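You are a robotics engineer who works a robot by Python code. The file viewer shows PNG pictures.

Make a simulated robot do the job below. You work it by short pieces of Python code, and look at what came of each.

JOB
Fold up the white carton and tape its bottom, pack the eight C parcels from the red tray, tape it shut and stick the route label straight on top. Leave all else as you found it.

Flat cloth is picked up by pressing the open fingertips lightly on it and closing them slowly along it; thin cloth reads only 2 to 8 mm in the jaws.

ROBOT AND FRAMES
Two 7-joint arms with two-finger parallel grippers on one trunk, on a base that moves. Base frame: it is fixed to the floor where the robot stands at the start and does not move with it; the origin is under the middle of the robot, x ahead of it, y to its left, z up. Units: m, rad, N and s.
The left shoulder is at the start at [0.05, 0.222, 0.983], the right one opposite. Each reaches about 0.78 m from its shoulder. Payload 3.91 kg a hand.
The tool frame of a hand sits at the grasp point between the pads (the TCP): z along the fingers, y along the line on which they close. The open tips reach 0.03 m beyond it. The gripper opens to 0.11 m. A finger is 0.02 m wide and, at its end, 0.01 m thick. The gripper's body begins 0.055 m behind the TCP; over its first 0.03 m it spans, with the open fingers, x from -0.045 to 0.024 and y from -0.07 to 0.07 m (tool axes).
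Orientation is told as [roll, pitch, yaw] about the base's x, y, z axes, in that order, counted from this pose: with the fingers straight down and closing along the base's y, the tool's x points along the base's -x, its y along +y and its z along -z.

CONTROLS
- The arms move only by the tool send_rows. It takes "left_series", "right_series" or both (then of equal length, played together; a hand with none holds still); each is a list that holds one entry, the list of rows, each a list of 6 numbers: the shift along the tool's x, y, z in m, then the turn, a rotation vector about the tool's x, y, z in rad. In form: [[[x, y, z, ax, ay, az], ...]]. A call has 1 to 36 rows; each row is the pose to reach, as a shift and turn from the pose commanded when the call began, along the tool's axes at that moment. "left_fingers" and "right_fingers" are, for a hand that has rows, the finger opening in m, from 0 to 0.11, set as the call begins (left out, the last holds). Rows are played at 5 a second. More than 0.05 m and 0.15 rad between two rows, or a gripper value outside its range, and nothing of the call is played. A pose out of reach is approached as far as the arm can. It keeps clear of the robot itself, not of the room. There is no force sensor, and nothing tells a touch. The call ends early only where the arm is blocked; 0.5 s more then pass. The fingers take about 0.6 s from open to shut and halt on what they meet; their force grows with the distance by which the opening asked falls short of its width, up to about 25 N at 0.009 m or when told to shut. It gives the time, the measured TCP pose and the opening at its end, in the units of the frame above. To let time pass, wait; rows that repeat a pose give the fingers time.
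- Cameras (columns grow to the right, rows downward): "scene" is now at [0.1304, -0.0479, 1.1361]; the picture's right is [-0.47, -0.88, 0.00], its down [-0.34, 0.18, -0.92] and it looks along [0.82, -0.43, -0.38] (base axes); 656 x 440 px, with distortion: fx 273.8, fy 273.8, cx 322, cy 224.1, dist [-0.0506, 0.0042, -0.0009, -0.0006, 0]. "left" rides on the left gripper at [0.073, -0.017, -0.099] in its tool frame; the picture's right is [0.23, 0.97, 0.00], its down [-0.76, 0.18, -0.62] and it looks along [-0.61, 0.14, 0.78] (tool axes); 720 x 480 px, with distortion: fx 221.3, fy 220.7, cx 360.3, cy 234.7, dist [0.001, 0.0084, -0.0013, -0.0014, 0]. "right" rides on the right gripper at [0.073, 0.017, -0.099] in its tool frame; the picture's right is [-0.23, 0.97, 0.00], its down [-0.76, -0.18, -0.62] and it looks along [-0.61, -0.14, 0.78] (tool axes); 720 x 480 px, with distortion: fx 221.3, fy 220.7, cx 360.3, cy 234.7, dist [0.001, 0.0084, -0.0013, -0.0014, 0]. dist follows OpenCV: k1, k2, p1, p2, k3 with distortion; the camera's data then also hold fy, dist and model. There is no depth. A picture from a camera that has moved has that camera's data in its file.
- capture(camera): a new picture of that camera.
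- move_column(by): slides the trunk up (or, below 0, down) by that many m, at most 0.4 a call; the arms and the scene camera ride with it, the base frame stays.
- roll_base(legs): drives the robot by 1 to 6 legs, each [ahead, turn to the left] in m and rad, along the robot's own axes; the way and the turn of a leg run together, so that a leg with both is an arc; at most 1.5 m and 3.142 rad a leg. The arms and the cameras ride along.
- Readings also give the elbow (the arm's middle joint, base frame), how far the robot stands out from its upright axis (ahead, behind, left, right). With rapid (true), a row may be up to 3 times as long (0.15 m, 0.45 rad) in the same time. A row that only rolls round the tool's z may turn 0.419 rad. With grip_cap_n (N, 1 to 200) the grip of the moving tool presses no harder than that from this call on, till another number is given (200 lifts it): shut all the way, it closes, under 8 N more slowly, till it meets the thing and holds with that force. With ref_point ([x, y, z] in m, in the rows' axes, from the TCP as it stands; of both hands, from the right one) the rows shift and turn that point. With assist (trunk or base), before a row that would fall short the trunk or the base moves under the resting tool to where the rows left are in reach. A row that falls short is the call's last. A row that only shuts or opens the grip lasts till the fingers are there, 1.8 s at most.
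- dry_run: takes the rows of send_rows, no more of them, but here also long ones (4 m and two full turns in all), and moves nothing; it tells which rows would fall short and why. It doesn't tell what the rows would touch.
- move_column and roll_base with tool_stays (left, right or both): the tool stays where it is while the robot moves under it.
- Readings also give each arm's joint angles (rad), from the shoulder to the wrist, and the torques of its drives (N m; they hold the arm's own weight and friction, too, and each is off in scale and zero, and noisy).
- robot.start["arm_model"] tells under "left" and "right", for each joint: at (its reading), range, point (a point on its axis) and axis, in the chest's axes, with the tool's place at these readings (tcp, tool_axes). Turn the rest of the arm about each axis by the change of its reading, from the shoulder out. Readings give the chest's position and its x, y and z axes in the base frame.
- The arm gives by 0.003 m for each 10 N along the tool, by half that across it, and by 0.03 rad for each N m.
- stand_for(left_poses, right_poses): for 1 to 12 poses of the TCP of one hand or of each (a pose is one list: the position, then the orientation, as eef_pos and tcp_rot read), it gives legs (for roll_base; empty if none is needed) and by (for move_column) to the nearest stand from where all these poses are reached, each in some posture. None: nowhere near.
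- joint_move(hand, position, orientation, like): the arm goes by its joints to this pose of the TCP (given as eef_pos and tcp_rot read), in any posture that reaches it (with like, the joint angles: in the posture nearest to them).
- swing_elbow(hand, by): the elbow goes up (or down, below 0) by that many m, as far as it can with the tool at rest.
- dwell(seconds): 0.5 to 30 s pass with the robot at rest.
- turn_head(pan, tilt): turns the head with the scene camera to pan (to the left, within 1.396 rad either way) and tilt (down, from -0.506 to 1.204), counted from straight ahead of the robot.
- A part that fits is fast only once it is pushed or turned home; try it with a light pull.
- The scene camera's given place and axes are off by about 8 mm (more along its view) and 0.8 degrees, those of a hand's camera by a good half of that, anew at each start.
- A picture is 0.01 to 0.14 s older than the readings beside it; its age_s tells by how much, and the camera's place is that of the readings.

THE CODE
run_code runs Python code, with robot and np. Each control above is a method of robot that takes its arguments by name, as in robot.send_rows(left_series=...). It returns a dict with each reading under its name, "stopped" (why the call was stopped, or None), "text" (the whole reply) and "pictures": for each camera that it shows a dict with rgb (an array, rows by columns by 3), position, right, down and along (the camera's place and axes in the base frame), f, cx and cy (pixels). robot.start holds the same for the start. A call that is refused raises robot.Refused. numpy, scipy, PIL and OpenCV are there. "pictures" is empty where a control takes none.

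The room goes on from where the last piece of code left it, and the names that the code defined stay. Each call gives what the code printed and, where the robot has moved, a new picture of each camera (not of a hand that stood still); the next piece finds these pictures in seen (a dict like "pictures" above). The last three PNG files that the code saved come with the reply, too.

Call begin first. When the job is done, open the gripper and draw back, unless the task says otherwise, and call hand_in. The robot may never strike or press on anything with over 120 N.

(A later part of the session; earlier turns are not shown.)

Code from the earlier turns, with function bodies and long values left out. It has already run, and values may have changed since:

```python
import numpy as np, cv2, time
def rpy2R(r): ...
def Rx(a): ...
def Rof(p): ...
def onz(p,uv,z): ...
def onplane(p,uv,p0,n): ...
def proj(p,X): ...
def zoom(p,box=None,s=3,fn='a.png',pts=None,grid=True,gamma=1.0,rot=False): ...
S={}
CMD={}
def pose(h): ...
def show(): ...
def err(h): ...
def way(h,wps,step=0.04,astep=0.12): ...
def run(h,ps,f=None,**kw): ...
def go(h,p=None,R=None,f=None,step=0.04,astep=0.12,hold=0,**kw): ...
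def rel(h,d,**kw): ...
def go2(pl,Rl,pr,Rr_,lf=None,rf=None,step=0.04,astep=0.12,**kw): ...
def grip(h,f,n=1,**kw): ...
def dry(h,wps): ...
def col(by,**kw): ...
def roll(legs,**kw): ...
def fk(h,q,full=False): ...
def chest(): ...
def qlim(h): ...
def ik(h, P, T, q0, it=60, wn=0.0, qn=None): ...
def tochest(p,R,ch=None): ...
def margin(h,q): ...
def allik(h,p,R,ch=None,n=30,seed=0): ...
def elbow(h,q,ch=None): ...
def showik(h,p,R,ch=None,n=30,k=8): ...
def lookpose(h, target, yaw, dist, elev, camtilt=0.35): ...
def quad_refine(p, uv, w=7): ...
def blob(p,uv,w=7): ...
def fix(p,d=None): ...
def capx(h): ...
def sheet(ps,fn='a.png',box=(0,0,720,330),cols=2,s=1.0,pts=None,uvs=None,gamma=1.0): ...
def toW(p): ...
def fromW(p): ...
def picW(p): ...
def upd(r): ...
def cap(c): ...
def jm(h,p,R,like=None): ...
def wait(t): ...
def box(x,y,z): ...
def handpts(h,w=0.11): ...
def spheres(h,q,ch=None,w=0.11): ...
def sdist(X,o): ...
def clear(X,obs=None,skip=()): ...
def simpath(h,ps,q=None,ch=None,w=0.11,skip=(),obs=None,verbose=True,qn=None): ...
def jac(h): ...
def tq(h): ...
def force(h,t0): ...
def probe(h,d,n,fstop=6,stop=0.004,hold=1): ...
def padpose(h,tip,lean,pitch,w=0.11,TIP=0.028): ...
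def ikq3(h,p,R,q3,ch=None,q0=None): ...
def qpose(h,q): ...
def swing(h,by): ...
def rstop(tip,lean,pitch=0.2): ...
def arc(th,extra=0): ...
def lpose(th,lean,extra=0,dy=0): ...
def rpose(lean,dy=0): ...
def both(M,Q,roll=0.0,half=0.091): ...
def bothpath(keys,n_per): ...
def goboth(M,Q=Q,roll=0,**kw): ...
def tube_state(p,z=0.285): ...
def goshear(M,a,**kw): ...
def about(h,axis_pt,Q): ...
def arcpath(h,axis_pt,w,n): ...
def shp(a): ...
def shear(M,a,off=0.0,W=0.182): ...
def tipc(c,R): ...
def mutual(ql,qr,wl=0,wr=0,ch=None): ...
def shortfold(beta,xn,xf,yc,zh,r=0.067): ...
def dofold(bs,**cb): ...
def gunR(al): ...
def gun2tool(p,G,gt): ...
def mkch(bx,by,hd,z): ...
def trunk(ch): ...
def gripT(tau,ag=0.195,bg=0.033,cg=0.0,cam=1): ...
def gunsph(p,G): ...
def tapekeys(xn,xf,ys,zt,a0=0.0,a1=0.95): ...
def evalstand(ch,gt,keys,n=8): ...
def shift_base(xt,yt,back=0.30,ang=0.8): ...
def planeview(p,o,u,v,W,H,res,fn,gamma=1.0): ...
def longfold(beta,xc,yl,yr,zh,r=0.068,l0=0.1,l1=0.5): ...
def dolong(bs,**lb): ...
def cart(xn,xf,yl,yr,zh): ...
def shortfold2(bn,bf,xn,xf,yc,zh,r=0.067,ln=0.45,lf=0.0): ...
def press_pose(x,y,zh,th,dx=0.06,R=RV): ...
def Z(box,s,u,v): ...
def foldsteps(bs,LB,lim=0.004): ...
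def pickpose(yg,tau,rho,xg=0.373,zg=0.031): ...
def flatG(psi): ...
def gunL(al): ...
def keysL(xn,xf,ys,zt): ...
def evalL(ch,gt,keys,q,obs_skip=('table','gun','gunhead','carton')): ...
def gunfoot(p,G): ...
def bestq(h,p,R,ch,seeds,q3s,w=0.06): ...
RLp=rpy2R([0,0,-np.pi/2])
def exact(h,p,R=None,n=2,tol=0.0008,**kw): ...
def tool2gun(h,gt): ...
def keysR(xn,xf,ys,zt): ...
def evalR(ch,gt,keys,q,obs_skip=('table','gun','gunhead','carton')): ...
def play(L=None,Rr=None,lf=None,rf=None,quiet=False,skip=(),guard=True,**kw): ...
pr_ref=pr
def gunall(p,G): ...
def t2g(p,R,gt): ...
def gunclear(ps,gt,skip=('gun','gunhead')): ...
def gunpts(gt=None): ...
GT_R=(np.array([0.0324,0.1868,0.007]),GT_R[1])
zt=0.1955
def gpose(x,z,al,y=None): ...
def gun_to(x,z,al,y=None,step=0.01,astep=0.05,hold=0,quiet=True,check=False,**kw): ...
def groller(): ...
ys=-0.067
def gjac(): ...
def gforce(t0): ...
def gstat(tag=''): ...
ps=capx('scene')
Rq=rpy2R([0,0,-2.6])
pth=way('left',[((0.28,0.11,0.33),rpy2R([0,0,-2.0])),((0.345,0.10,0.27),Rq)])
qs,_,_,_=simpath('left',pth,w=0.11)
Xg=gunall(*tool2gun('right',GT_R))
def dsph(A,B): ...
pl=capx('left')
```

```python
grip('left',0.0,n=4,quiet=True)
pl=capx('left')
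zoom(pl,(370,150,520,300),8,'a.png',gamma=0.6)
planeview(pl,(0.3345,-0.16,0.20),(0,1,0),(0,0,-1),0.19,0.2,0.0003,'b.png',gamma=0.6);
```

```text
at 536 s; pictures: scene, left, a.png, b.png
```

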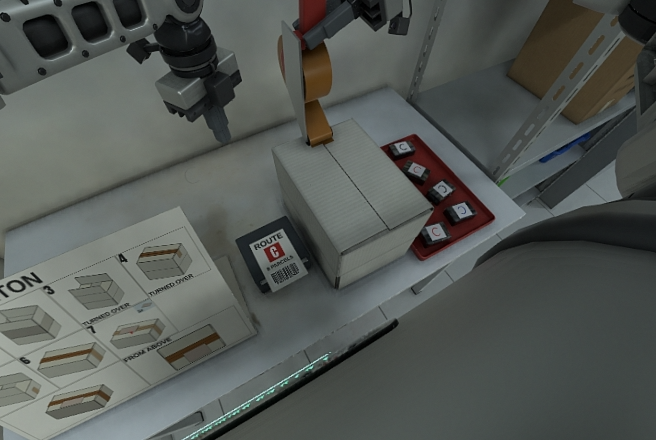

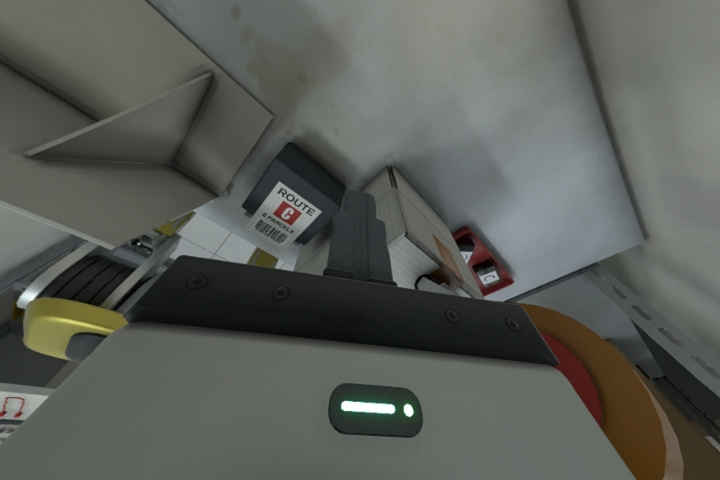

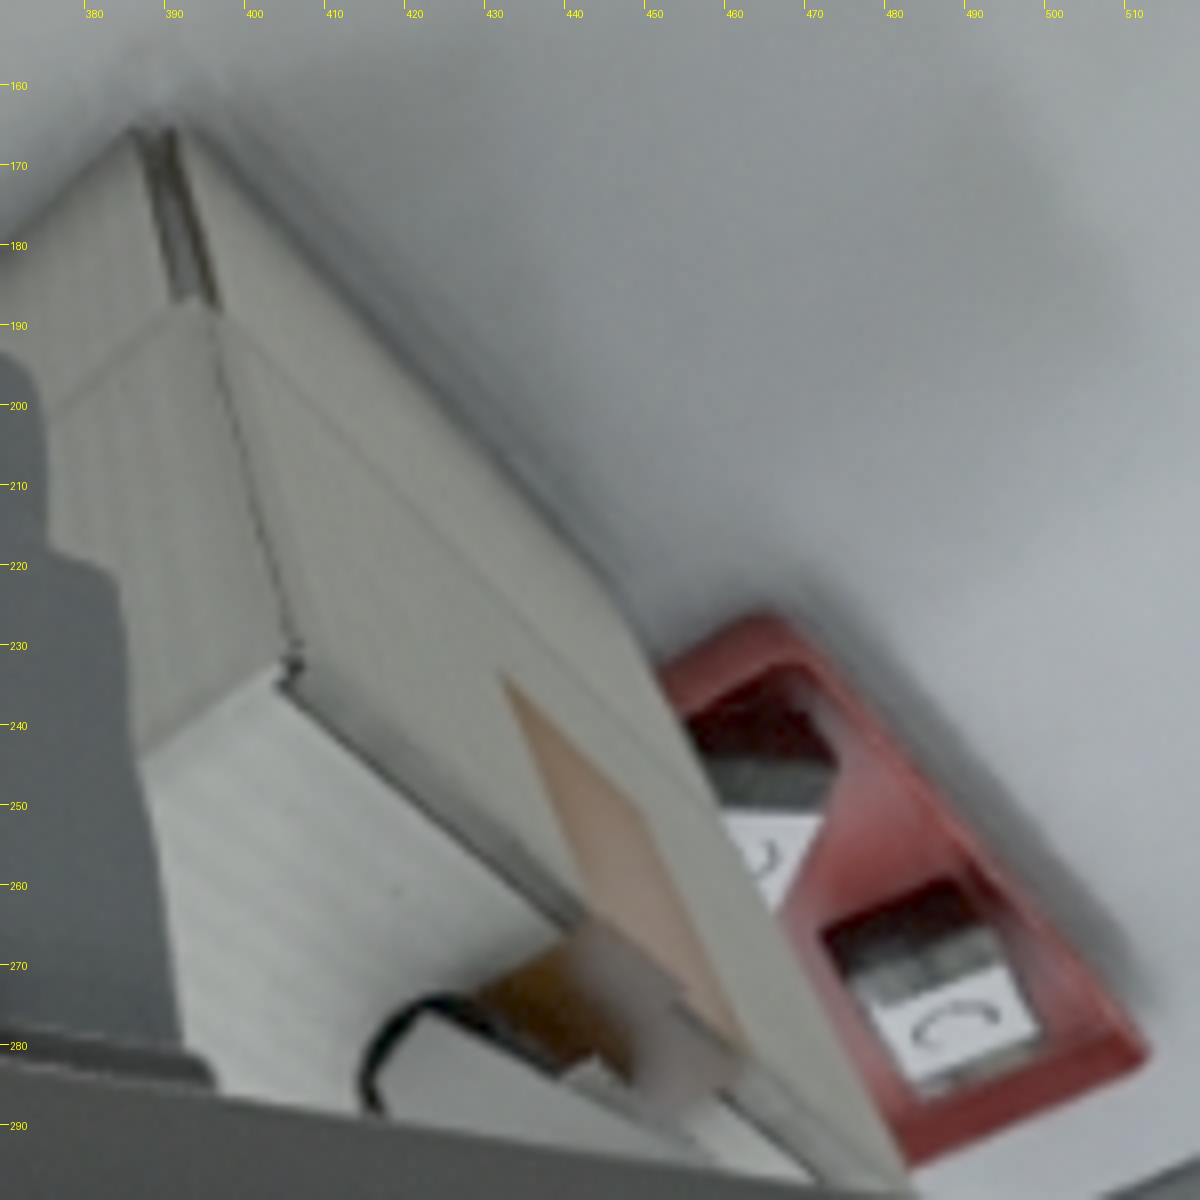

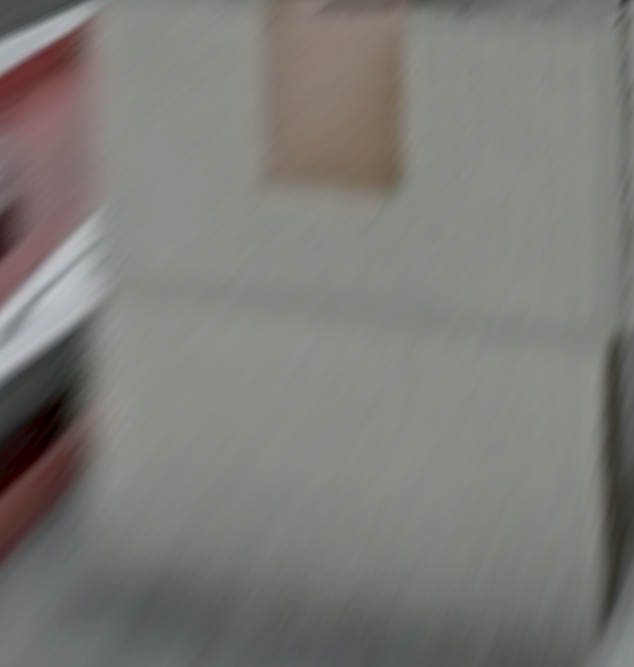

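```python
run('left',way('left',[((0.28,0.12,0.32),rpy2R([0,0,-2.0])),((0.17,0.09,0.31),rpy2R([0,-0.6,-1.3]))]),f=0.05)
tl0=tq('left')
for x,al in ((0.298,0.1),(0.288,0.12),(0.27,0.16),(0.25,0.2)):
    gun_to(x,0.201,al,step=0.007); gstat()
ps=capx('scene'); zoom(ps,(250,40,450,300),5,'b.png',gamma=0.6)
```

```text
left at [0.168  0.0929 0.3077] rpy [-0.006 -0.593 -1.304] err mm [-2.   2.9 -2.3] rot [ 0.005  0.007 -0.007] w 0.0501
 cmd x 0.2980 z 0.2010 al 0.10 err mm [1.  0.2 4. ] dal 0.004 F [ 1.4  0.5 10.6] w 0.0219 FL [-0.5  1.1  0.3]
 cmd x 0.2880 z 0.2010 al 0.12 err mm [ 1.  -1.2  2.7] dal 0.005 F [ 0.6 -0.3 12.2] w 0.0219 FL [-0.1  0.8  0.5]
 cmd x 0.2700 z 0.2010 al 0.16 err mm [1.5 0.2 3.1] dal 0.010 F [ 0.1 -1.3 13. ] w 0.0219 FL [ 0.2 -0.4 -0.4]
 cmd x 0.2500 z 0.2010 al 0.20 err mm [3.3 0.5 4.6] dal 0.014 F [ 0.1 -1.8 14.4] w 0.0219 FL [ 0.1 -0.4 -0.3]
at 542 s; pictures: scene, right, left, b.png
```

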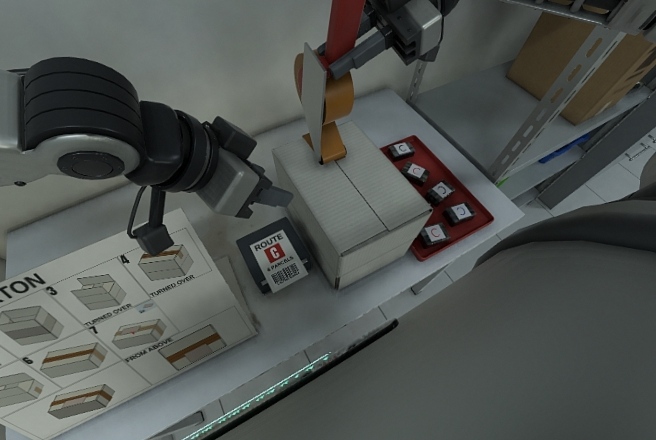

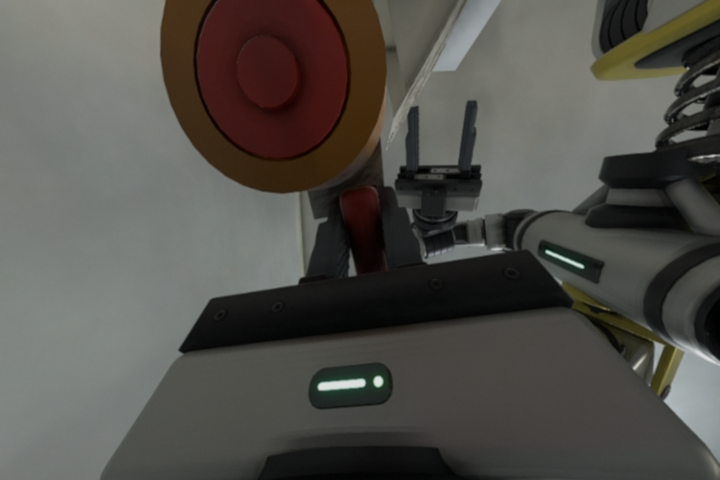

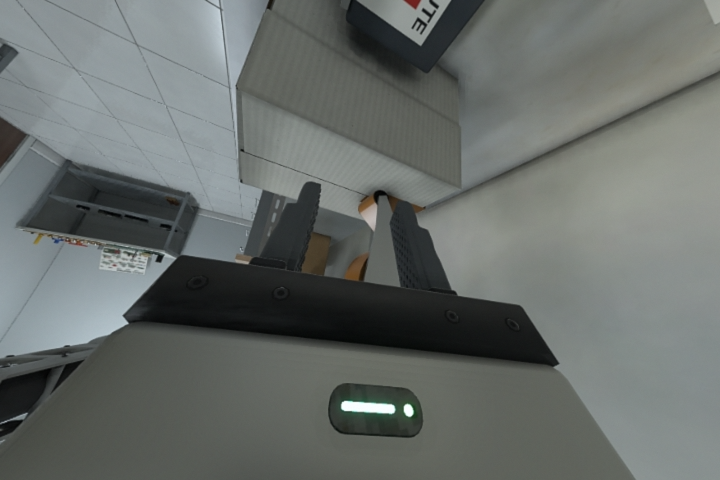

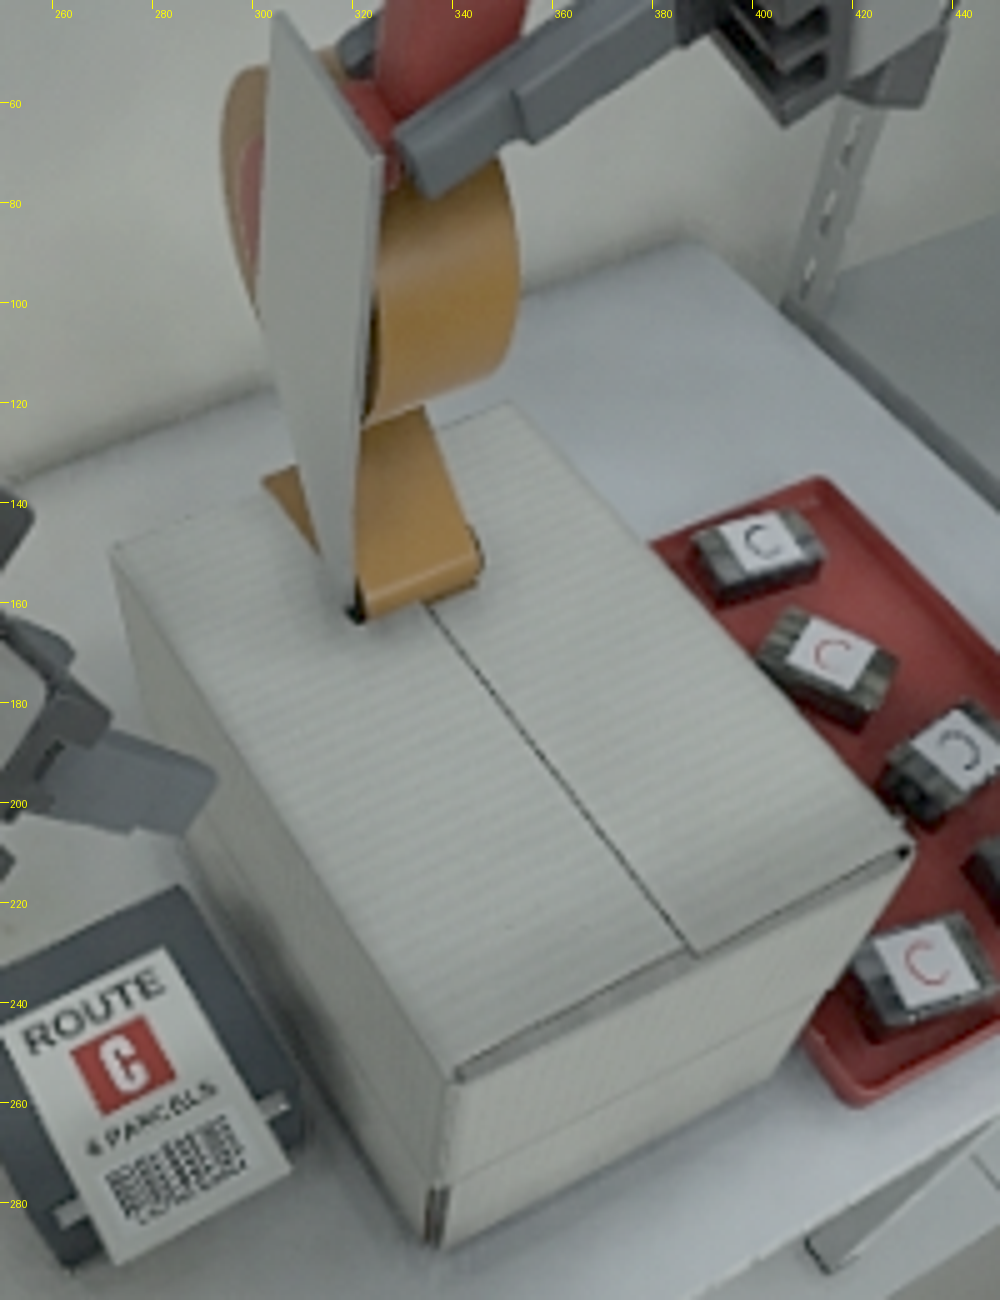

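```python
for x,al in ((0.225,0.24),(0.20,0.28),(0.18,0.3)):
    gun_to(x,0.202,al,step=0.007); gstat()
gun_to(0.18,0.2035,0.3); gstat()
before=pose('right'); cmd_before=CMD['right']
r=roll([[-0.19,0]],tool_stays='right')
print(r['text'][:600])
print(pose('right')[0]-before[0],groller()); show()
```

```text
cmd x 0.2250 z 0.2020 al 0.24 err mm [2.9 0.7 3.1] dal 0.009 F [ 0.  -2.3 13.7] w 0.0219 FL [ 0.   0.  -0.1]
 cmd x 0.2000 z 0.2020 al 0.28 err mm [ 2.1 -1.3  2.3] dal 0.014 F [-1.3 -4.1 17.5] w 0.0219 FL [-0.2  0.4  0.3]
 cmd x 0.1800 z 0.2020 al 0.30 err mm [4.8 1.1 2.7] dal 0.020 F [-1.1 -4.8 18.9] w 0.0219 FL [ 0.3 -0.4  0.1]
 cmd x 0.1800 z 0.2035 al 0.30 err mm [3.9 1.1 1.3] dal 0.013 F [-1.3 -4.2 14.9] w 0.0219 FL [ 0.2 -0.3 -0.5]
base [-0.3609  0.1603 -0.005 ]
time_s: 550.6
left_eef_pos: [0.5326, -0.2567, 1.0598]
left_tcp_rot: [-0.004, -0.594, -1.415]
left_width: 0.0501
left_joint angles: [1.754, 0.372, -1.833, 2.115, 1.306, -0.787, 0.571]
left_joint torques: [10.24, -0.54, 5.98, -0.93, 0.1, 0.31, 0.12]
left_elbow: [0.5693, 0.1258, 1.2865]
right_eef_pos: [0.6885, -0.4411, 1.1441]
right_tcp_rot: [-0.635, -1.032, 2.024]
right_width: 0.0219
right_joint angles: [1.59, 1.079, -1.667, 1.386, -0.412, 1.127, 1.354]
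right_joint torques: [10.54, 0.04, 5.29, 0.46, 0.48, -0.19, 0.0]
right_elbow: [0.3596, -0.6429, 1.2424]
trunk travel left (down, up): [-0.485, -
[-0.0047 -0.0013 -0.0004] (array([ 0.1784, -0.0676,  0.2043]), 0.308)
left [-0.0226  0.0914  0.3078] [-0.004 -0.594 -1.305] w 0.0501 q [1.754, 0.372, -1.833, 2.115, 1.306, -0.787, 0.571] elb [-0.0281  0.4756  0.5345]
right [ 0.1526 -0.0748  0.3921] [-0.635 -1.032  2.134] w 0.0219 q [1.59, 1.079, -1.667, 1.386, -0.412, 1.127, 1.354] elb [-0.1521 -0.3115  0.4904]
base [-0.3609  0.1603 -0.005 ] chest [-0.3599  0.1609  0.4908] travel [-0.485, -0.002] t 550.6
at 551 s; pictures: scene, right, left
```

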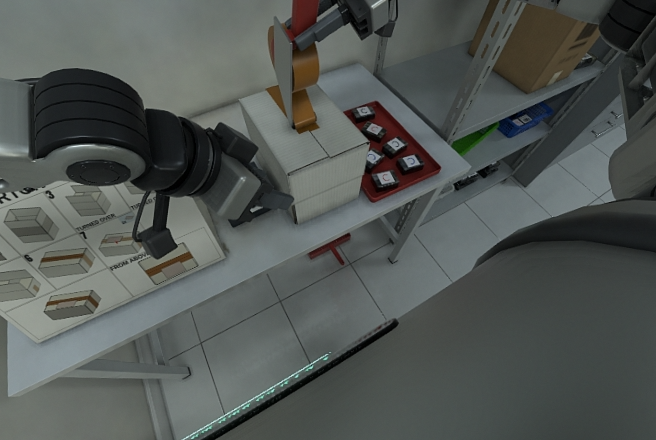

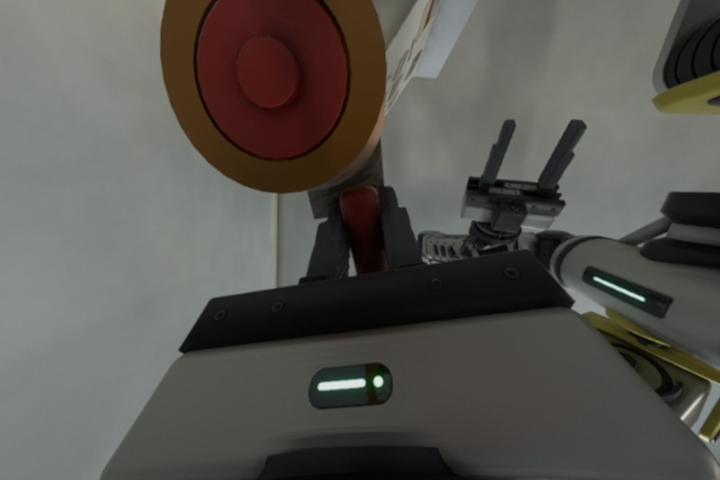

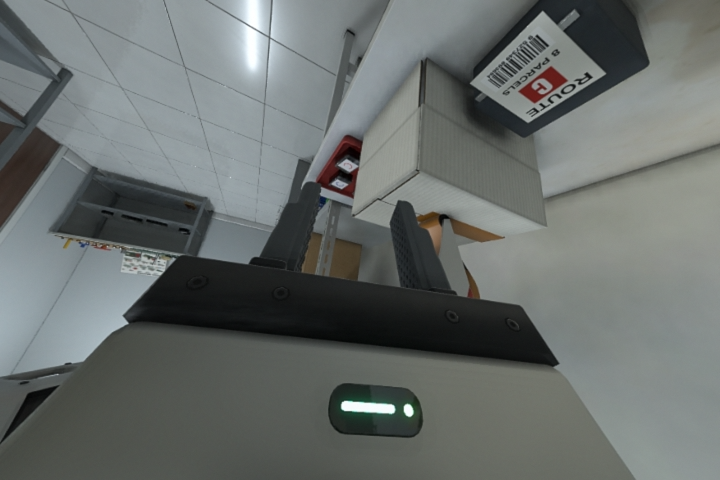

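```python
pl=capx('left'); ps=capx('scene')
pts=[[0.069,y,z] for y in (0.024,ys,-0.158) for z in (0.19,0.09,0)]
zoom(pl,(330,40,560,260),5,'a.png',gamma=0.6,pts=proj(pl,pts))
zoom(ps,(230,70,390,240),7,'b.png',gamma=0.6,pts=proj(ps,pts))
```

```text
at 551 s; pictures: a.png, b.png
```

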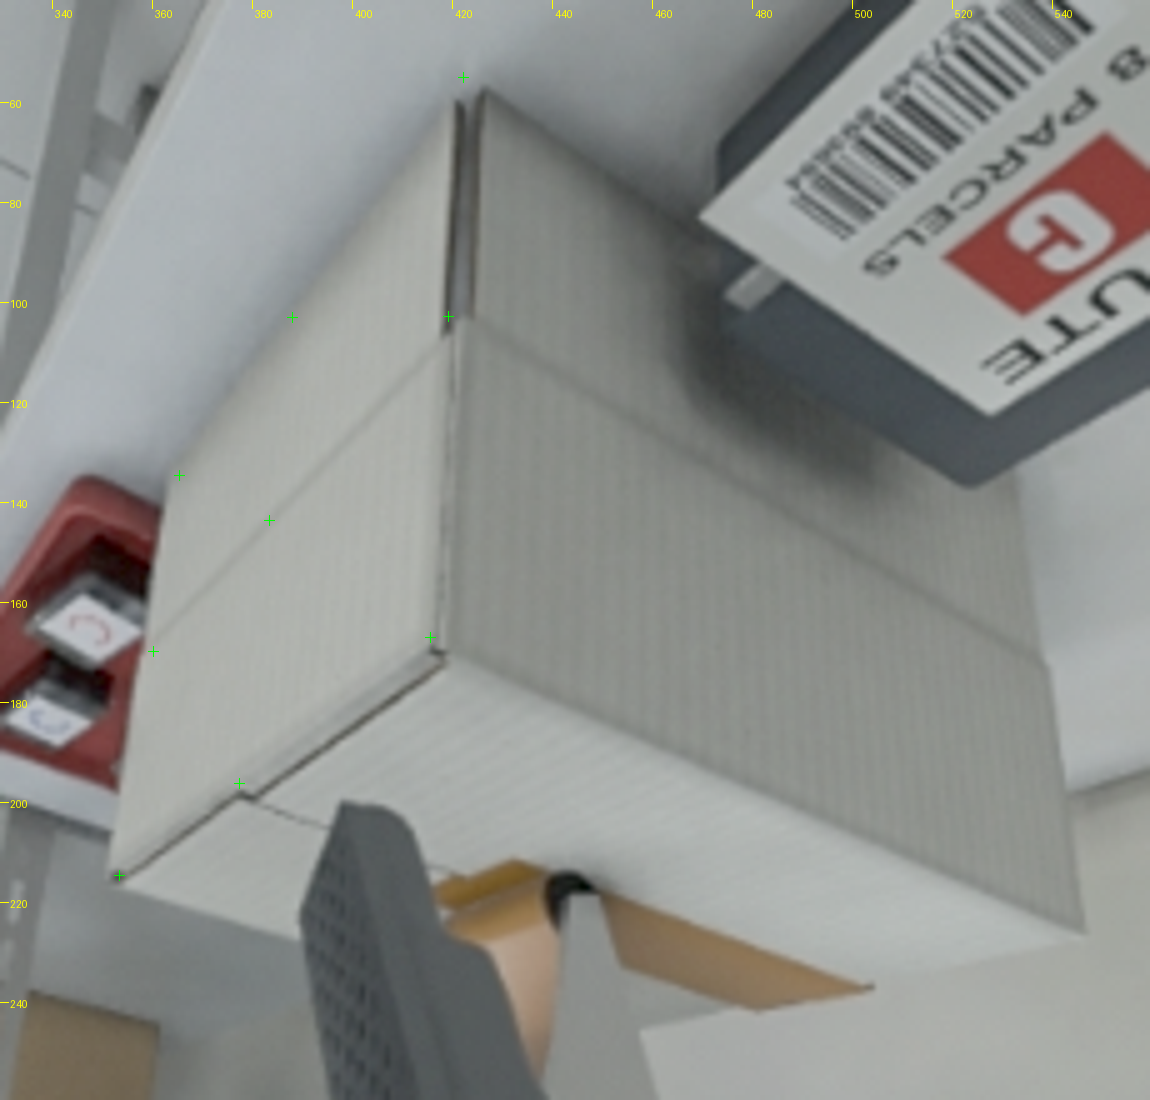

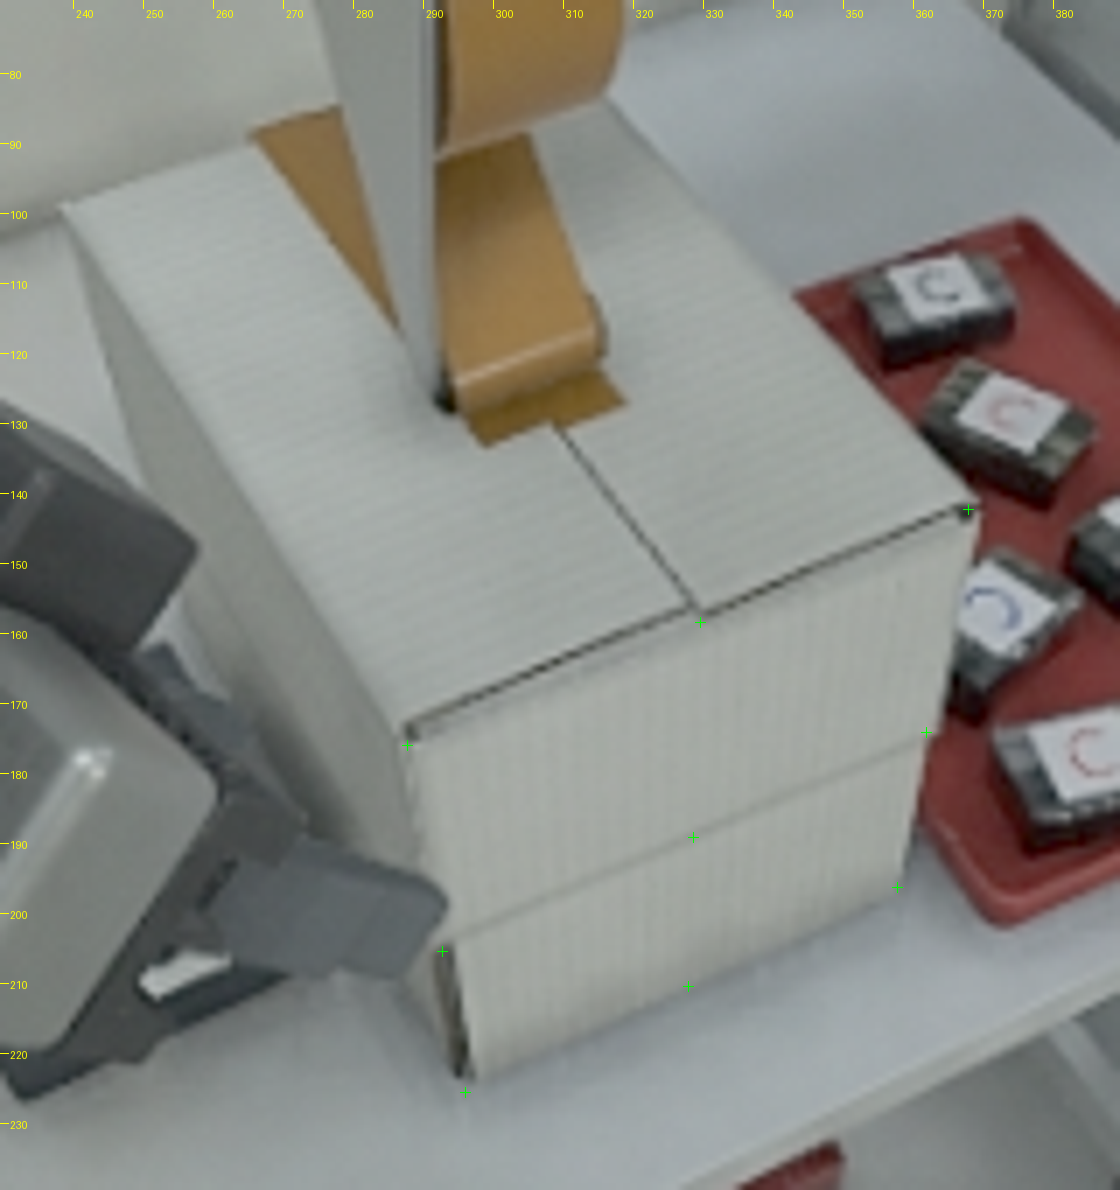

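```python
RH2=rpy2R([0,-0.6,-1.3]); c2=np.array([0.17,ys+0.063,0.0])
pth=way('left',[tipc((0.12,0.06,0.29),RH2),tipc(c2+[0,0.015,0.25],RH2),tipc(c2+[0,0,0.222],RH2)])
qs,_,_,_=simpath('left',pth,w=0.05); Xg=gunall(*tool2gun('right',GT_R))
print(min(mutual(q,np.array(S['right_joint angles']),0.05,0.022) for q in qs),min(dsph(spheres('left',q,w=0.05),Xg) for q in qs))
run('left',pth)
exact('left',*tipc(c2+[0,0,0.215],RH2))
off=CMD['left'][0]-pose('left')[0]; tl0=tq('left')
def lpress(c,R,zs,fmax):
    for z in zs:
        p,_=tipc((c[0],c[1],z),R); go('left',p+off,R,step=0.006,quiet=True,skip=('carton',)); F=force('left',tl0)
        print(z,'tip z %.4f'%(pose('left')[0]+pose('left')[1]@[0,0,0.019])[2],np.round((pose('left')[0]-p)*1000,1),np.round(F,1))
        if F[2]>fmax: break
lpress(c2,RH2,(0.208,0.204,0.201,0.199,0.197),10)
```

```text
left n 8 ikerr 0.000 margin 0.34 clear (0.019, 'carton', 7) q [ 1.46 -0.06 -1.76  0.99  1.77 -0.78 -0.33]
0.0657672983235391 0.03205509995633367
left at [0.1662 0.0076 0.2403] rpy [-0.001 -0.596 -1.301] err mm [-0.9  1.3  2.6] rot [ 0.004  0.002 -0.002] w 0.0501
left at [0.1674 0.0067 0.2315] [-0.001 -0.596 -1.301] w 0.0501 cmd [0.1668 0.0046 0.2303]
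0.208 tip z 0.2074 [-1.  -2.  -0.6] [-0.  -1.4  0.3]
0.204 tip z 0.2072 [-1.2 -2.5  3.2] [ 0.  -0.6  4.9]
0.201 tip z 0.2072 [-1.2 -2.6  6.1] [-2.7  2.9 10.1]
at 557 s; pictures: scene, left
```

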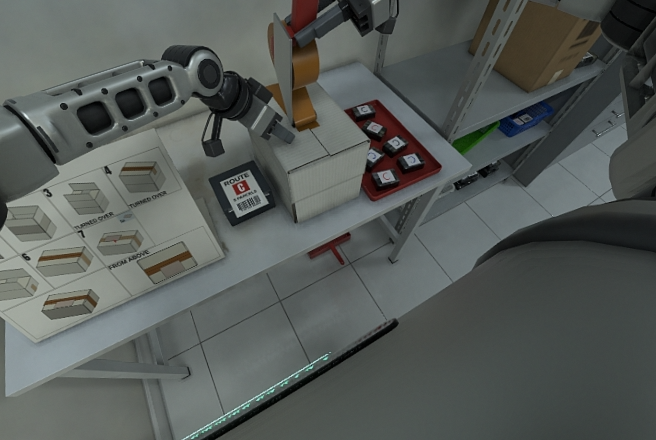

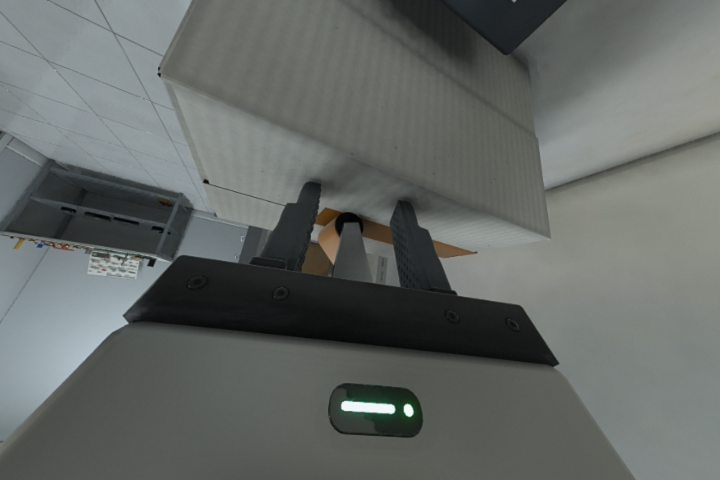

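```python
xn=0.068
tr0=tq('right')
for x,z,al in ((0.17,0.2025,0.32),(0.15,0.2025,0.4),(0.13,0.202,0.5),(0.11,0.202,0.6),(0.095,0.2015,0.7),(0.08,0.201,0.8),(0.072,0.2005,0.87)):
    ok=gun_to(x,z,al,step=0.007,astep=0.04); gstat()
    if not ok: break
show()
pl=capx('left'); ps=capx('scene')
zoom(pl,(120,80,420,300),4,'a.png',gamma=0.6)
```

```text
cmd x 0.1700 z 0.2025 al 0.32 err mm [1.4 0.7 2.7] dal 0.003 F [-0.1  0.5  2.1] w 0.0219 FL [-0.7  0.3  8. ]
 cmd x 0.1500 z 0.2025 al 0.40 err mm [ 1.5 -0.5  1.2] dal 0.008 F [0.  0.4 3.5] w 0.0219 FL [-0.2 -0.2  7.3]
 cmd x 0.1300 z 0.2020 al 0.50 err mm [3.4 0.7 2.5] dal 0.015 F [-0.1 -0.4  5.1] w 0.0219 FL [-0.4 -0.1  7.8]
 cmd x 0.1100 z 0.2020 al 0.60 err mm [2.8 0.5 1.9] dal 0.011 F [0.3 0.3 6.3] w 0.0219 FL [-0.6  0.3  8.2]
 cmd x 0.0950 z 0.2015 al 0.70 err mm [3.2 0.3 2.7] dal 0.013 F [-0.5 -1.1  8.9] w 0.0219 FL [-1.2 -0.   9.3]
 cmd x 0.0800 z 0.2010 al 0.80 err mm [ 4.2 -0.4  3.2] dal 0.015 F [ 0.8 -0.5  8. ] w 0.0219 FL [-0.4 -0.9  8.3]
 cmd x 0.0720 z 0.2005 al 0.87 err mm [4.2 0.  2.8] dal 0.023 F [ 3.  -0.3  7.3] w 0.0219 FL [-1.  -1.1  9.1]
left [0.1658 0.0033 0.2227] [ 0.001 -0.605 -1.301] w 0.0501 q [1.435, -0.066, -1.742, 0.979, 1.742, -0.778, -0.339] elb [-0.0159  0.3444  0.437 ]
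right [-0.049  -0.0739  0.3457] [-1.236 -0.6    2.586] w 0.0219 q [1.426, 1.826, -1.787, 2.274, -0.29, 0.703, 0.496] elb [-0.3662 -0.3541  0.4837]
base [-0.3608  0.1603 -0.005 ] chest [-0.3605  0.1613  0.4808] travel [-0.479, 0.003] t 563.4
at 563 s; pictures: scene, right, a.png
```

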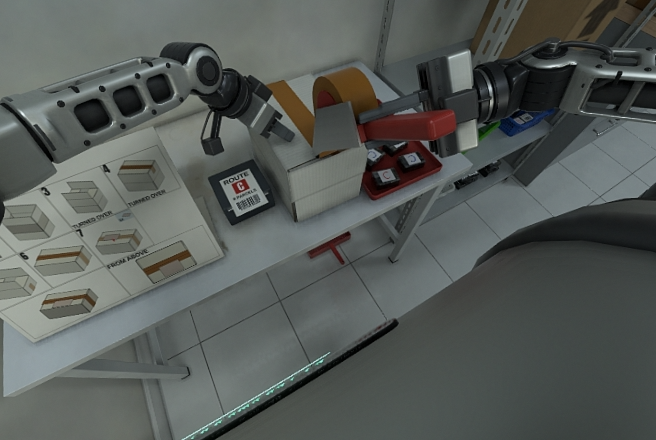

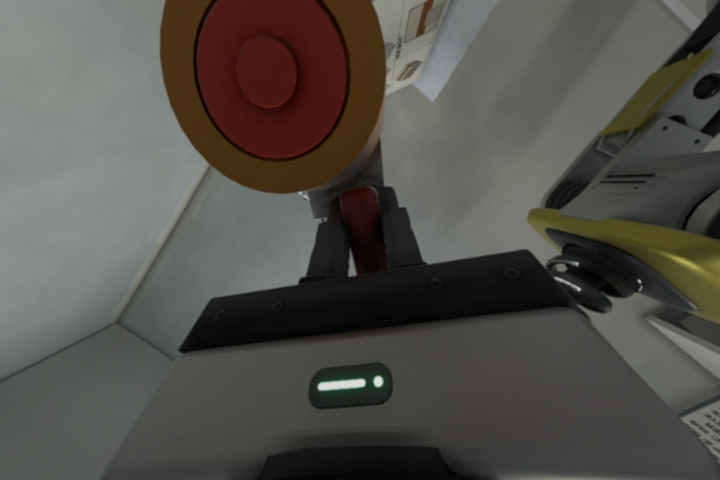

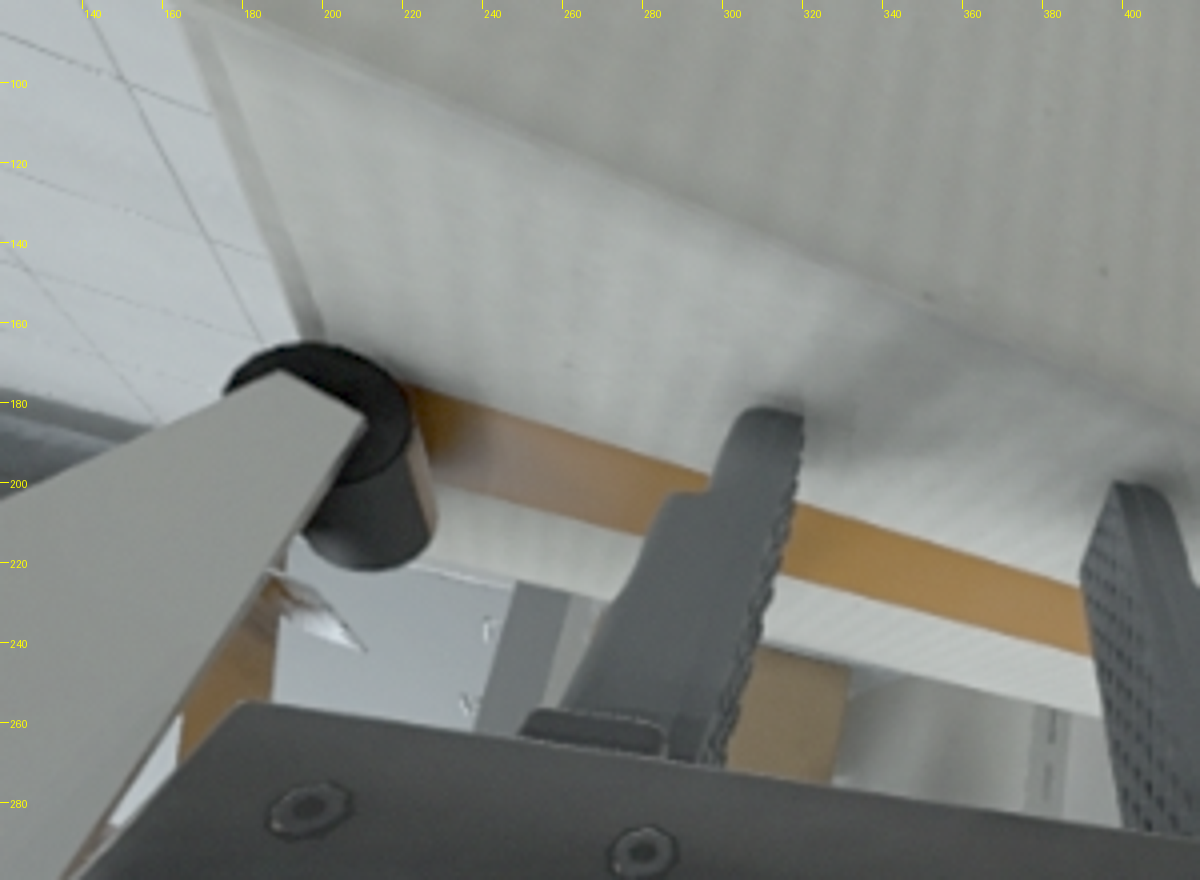

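```python
for x,z,al in ((0.066,0.2005,0.89),(0.062,0.200,0.91),(0.0605,0.197,0.92),(0.0605,0.191,0.92),(0.0605,0.183,0.92),(0.0605,0.17,0.92)):
    ok=gun_to(x,z,al,step=0.005,astep=0.04); gstat()
    if not ok: break
pl=capx('left'); ps=capx('scene')
zoom(pl,(60,40,360,280),4,'a.png',gamma=0.6)
zoom(ps,(250,70,400,240),6,'b.png',gamma=0.6)
```

```text
cmd x 0.0660 z 0.2005 al 0.89 err mm [ 2.5 -0.7  4.1] dal 0.017 F [ 3.3 -0.5  7.4] w 0.0219 FL [-2.2  1.1 10.9]
 cmd x 0.0620 z 0.2000 al 0.91 err mm [-2.6  0.6 -2.1] dal -0.017 F [ 0.5 -0.5  3.6] w 0.0219 FL [-0.3 -1.8  8.5]
 cmd x 0.0605 z 0.1970 al 0.92 err mm [-1.5  0.7  0.2] dal -0.007 F [1.5 0.5 4.7] w 0.0219 FL [-1.5  0.9 10.3]
 cmd x 0.0605 z 0.1910 al 0.92 err mm [-1.1  1.3  7.4] dal 0.012 F [-3.4 -0.3 13.2] w 0.0219 FL [-0.4  1.2  9.5]
 cmd x 0.0605 z 0.1830 al 0.92 err mm [-0.8  4.6 11.5] dal 0.031 F [-7.4 -0.8 20.1] w 0.0223 FL [2.6 1.  9.1]
 cmd x 0.0605 z 0.1700 al 0.92 err mm [-0.6  0.8 -2.1] dal -0.015 F [ 4.5  0.5 -0.8] w 0.022 FL [ 0.6 -0.1  9.4]
at 568 s; pictures: scene, right, a.png, b.png
```

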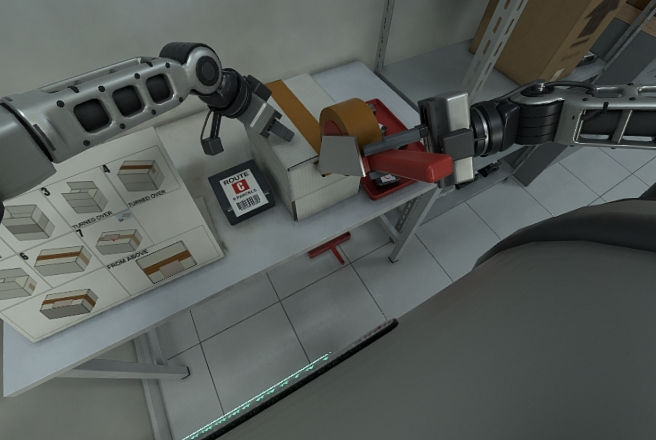

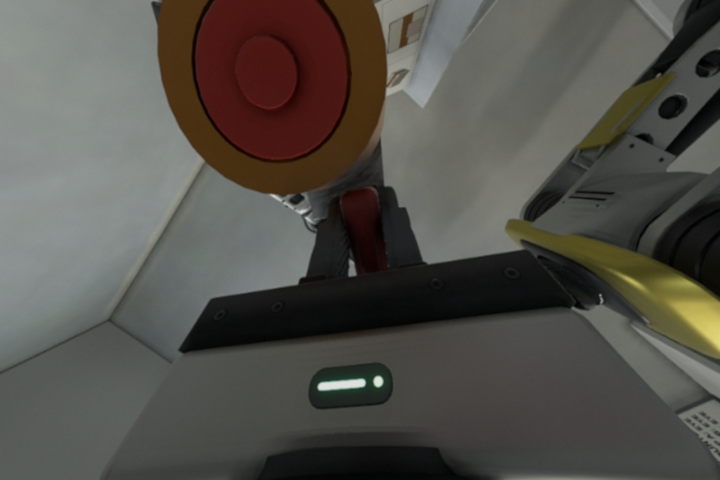

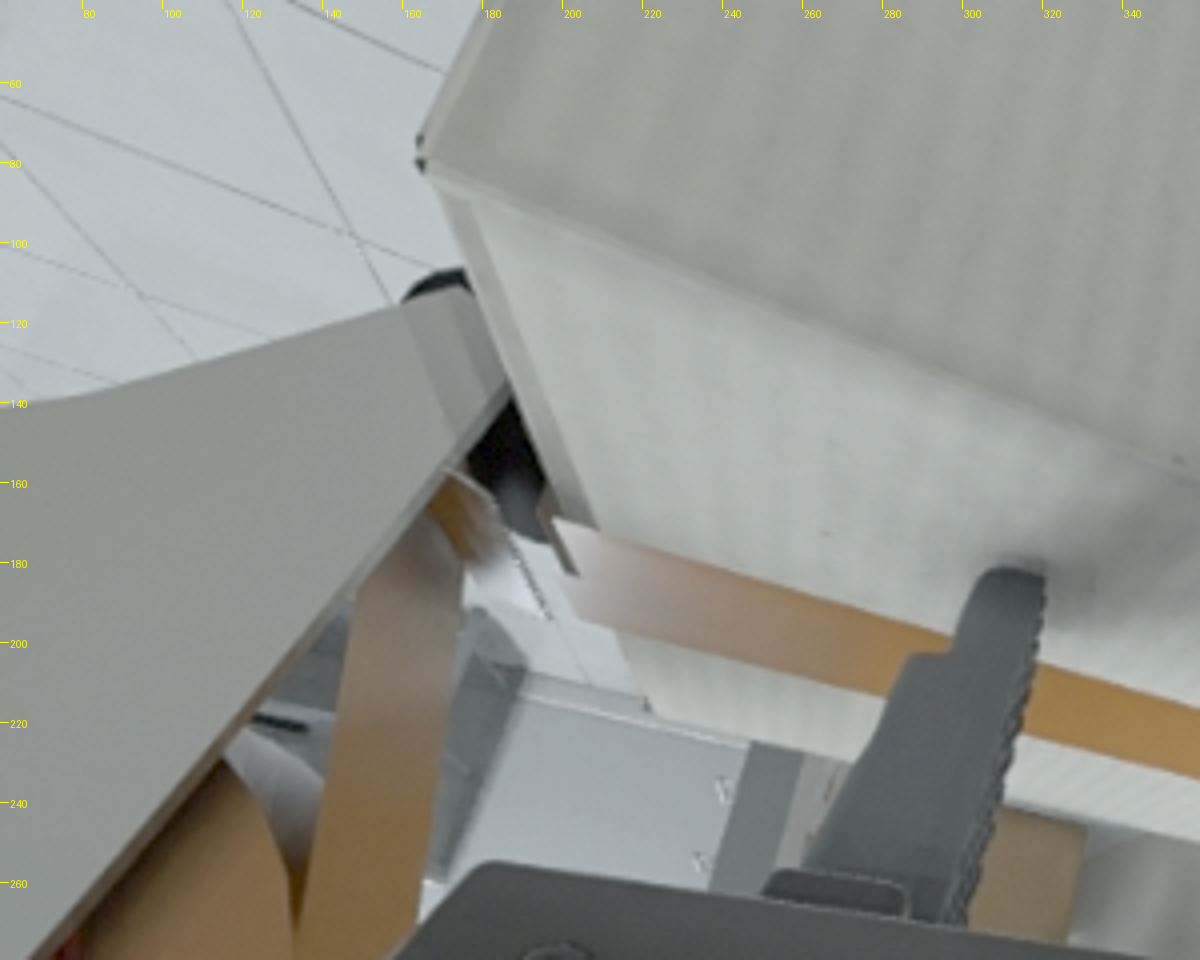

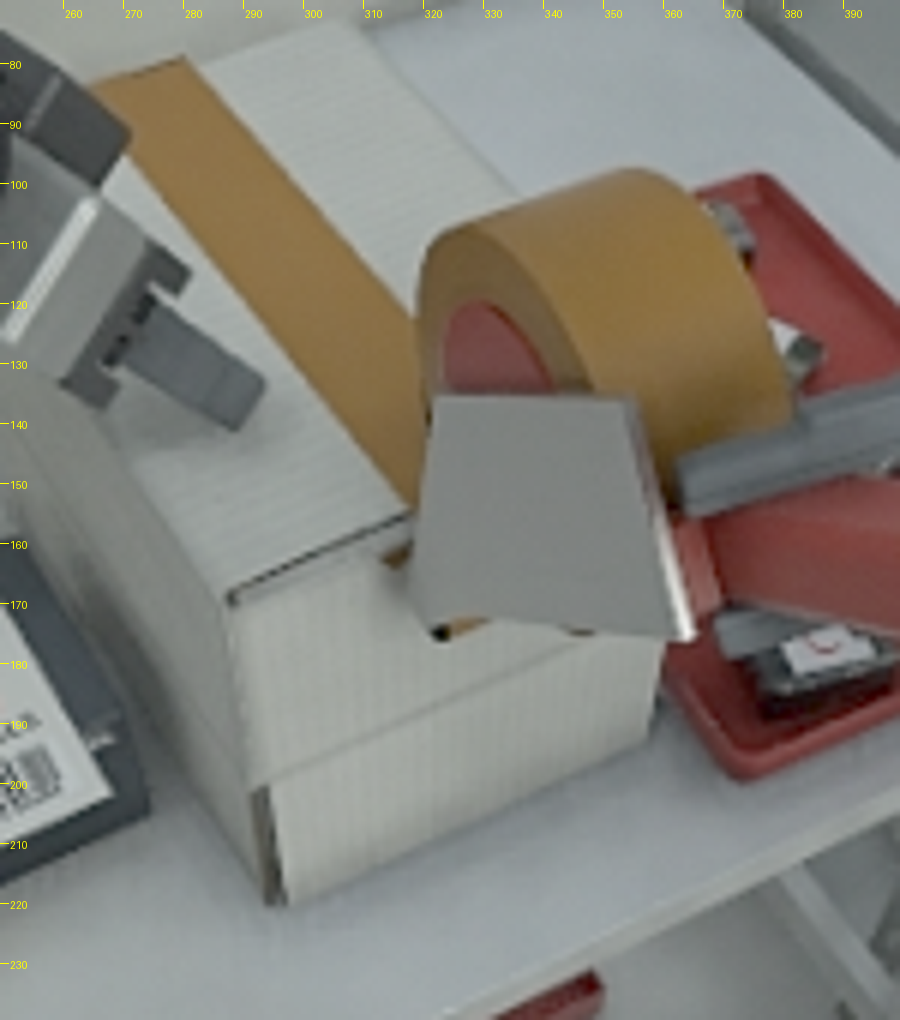

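```python
print(groller())
b=(250,70)
print('NL top',onz(ps,Z(b,6,233,603),0.19),'NL bottom',onz(ps,Z(b,6,283,905),0.0),'NR bottom',onz(ps,Z(b,6,650,743),0.0))
print('tape far',onz(ps,Z(b,6,93,83),zt),onz(ps,Z(b,6,185,56),zt),'tape near L',onz(ps,Z(b,6,408,505),zt))
print('patch',onplane(ps,Z(b,6,380,560),(0.072,0,0),(1,0,0)))
pr=capx('right')
def hubc(p):
    g=p['rgb'].astype(int); m=((g[...,0]-g[...,1]>35)&(np.abs(g[...,1]-g[...,2])<18))[:180,150:380]
    Y,X=np.nonzero(m); return X.min()+150,X.max()+150,Y.max(),round(X.mean()+150,1),round(Y.mean(),1)
print(hubc(pr_ref),hubc(pr))
zoom(ps,(295,140,345,190),20,'a.png',gamma=0.6,pts=proj(ps,gunpts()))
zoom(pl,(140,90,230,210),10,'b.png',gamma=0.6,pts=proj(pl,gunpts()))
```

```text
(array([ 0.0599, -0.0662,  0.1679]), 0.905)
NL top [0.0742 0.0193 0.19  ] NL bottom [0.0767 0.0177 0.    ] NR bottom [ 0.072  -0.1592  0.    ]
tape far [ 0.3379 -0.0466  0.1955] [ 0.3363 -0.0855  0.1955] tape near L [ 0.0791 -0.0456  0.1955]
patch [ 0.072  -0.0313  0.1844]
(np.int64(197), np.int64(347), np.int64(158), np.float64(272.2), np.float64(74.1)) (np.int64(196), np.int64(347), np.int64(159), np.float64(271.4), np.float64(74.5))
at 568 s; pictures: a.png, b.png
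```

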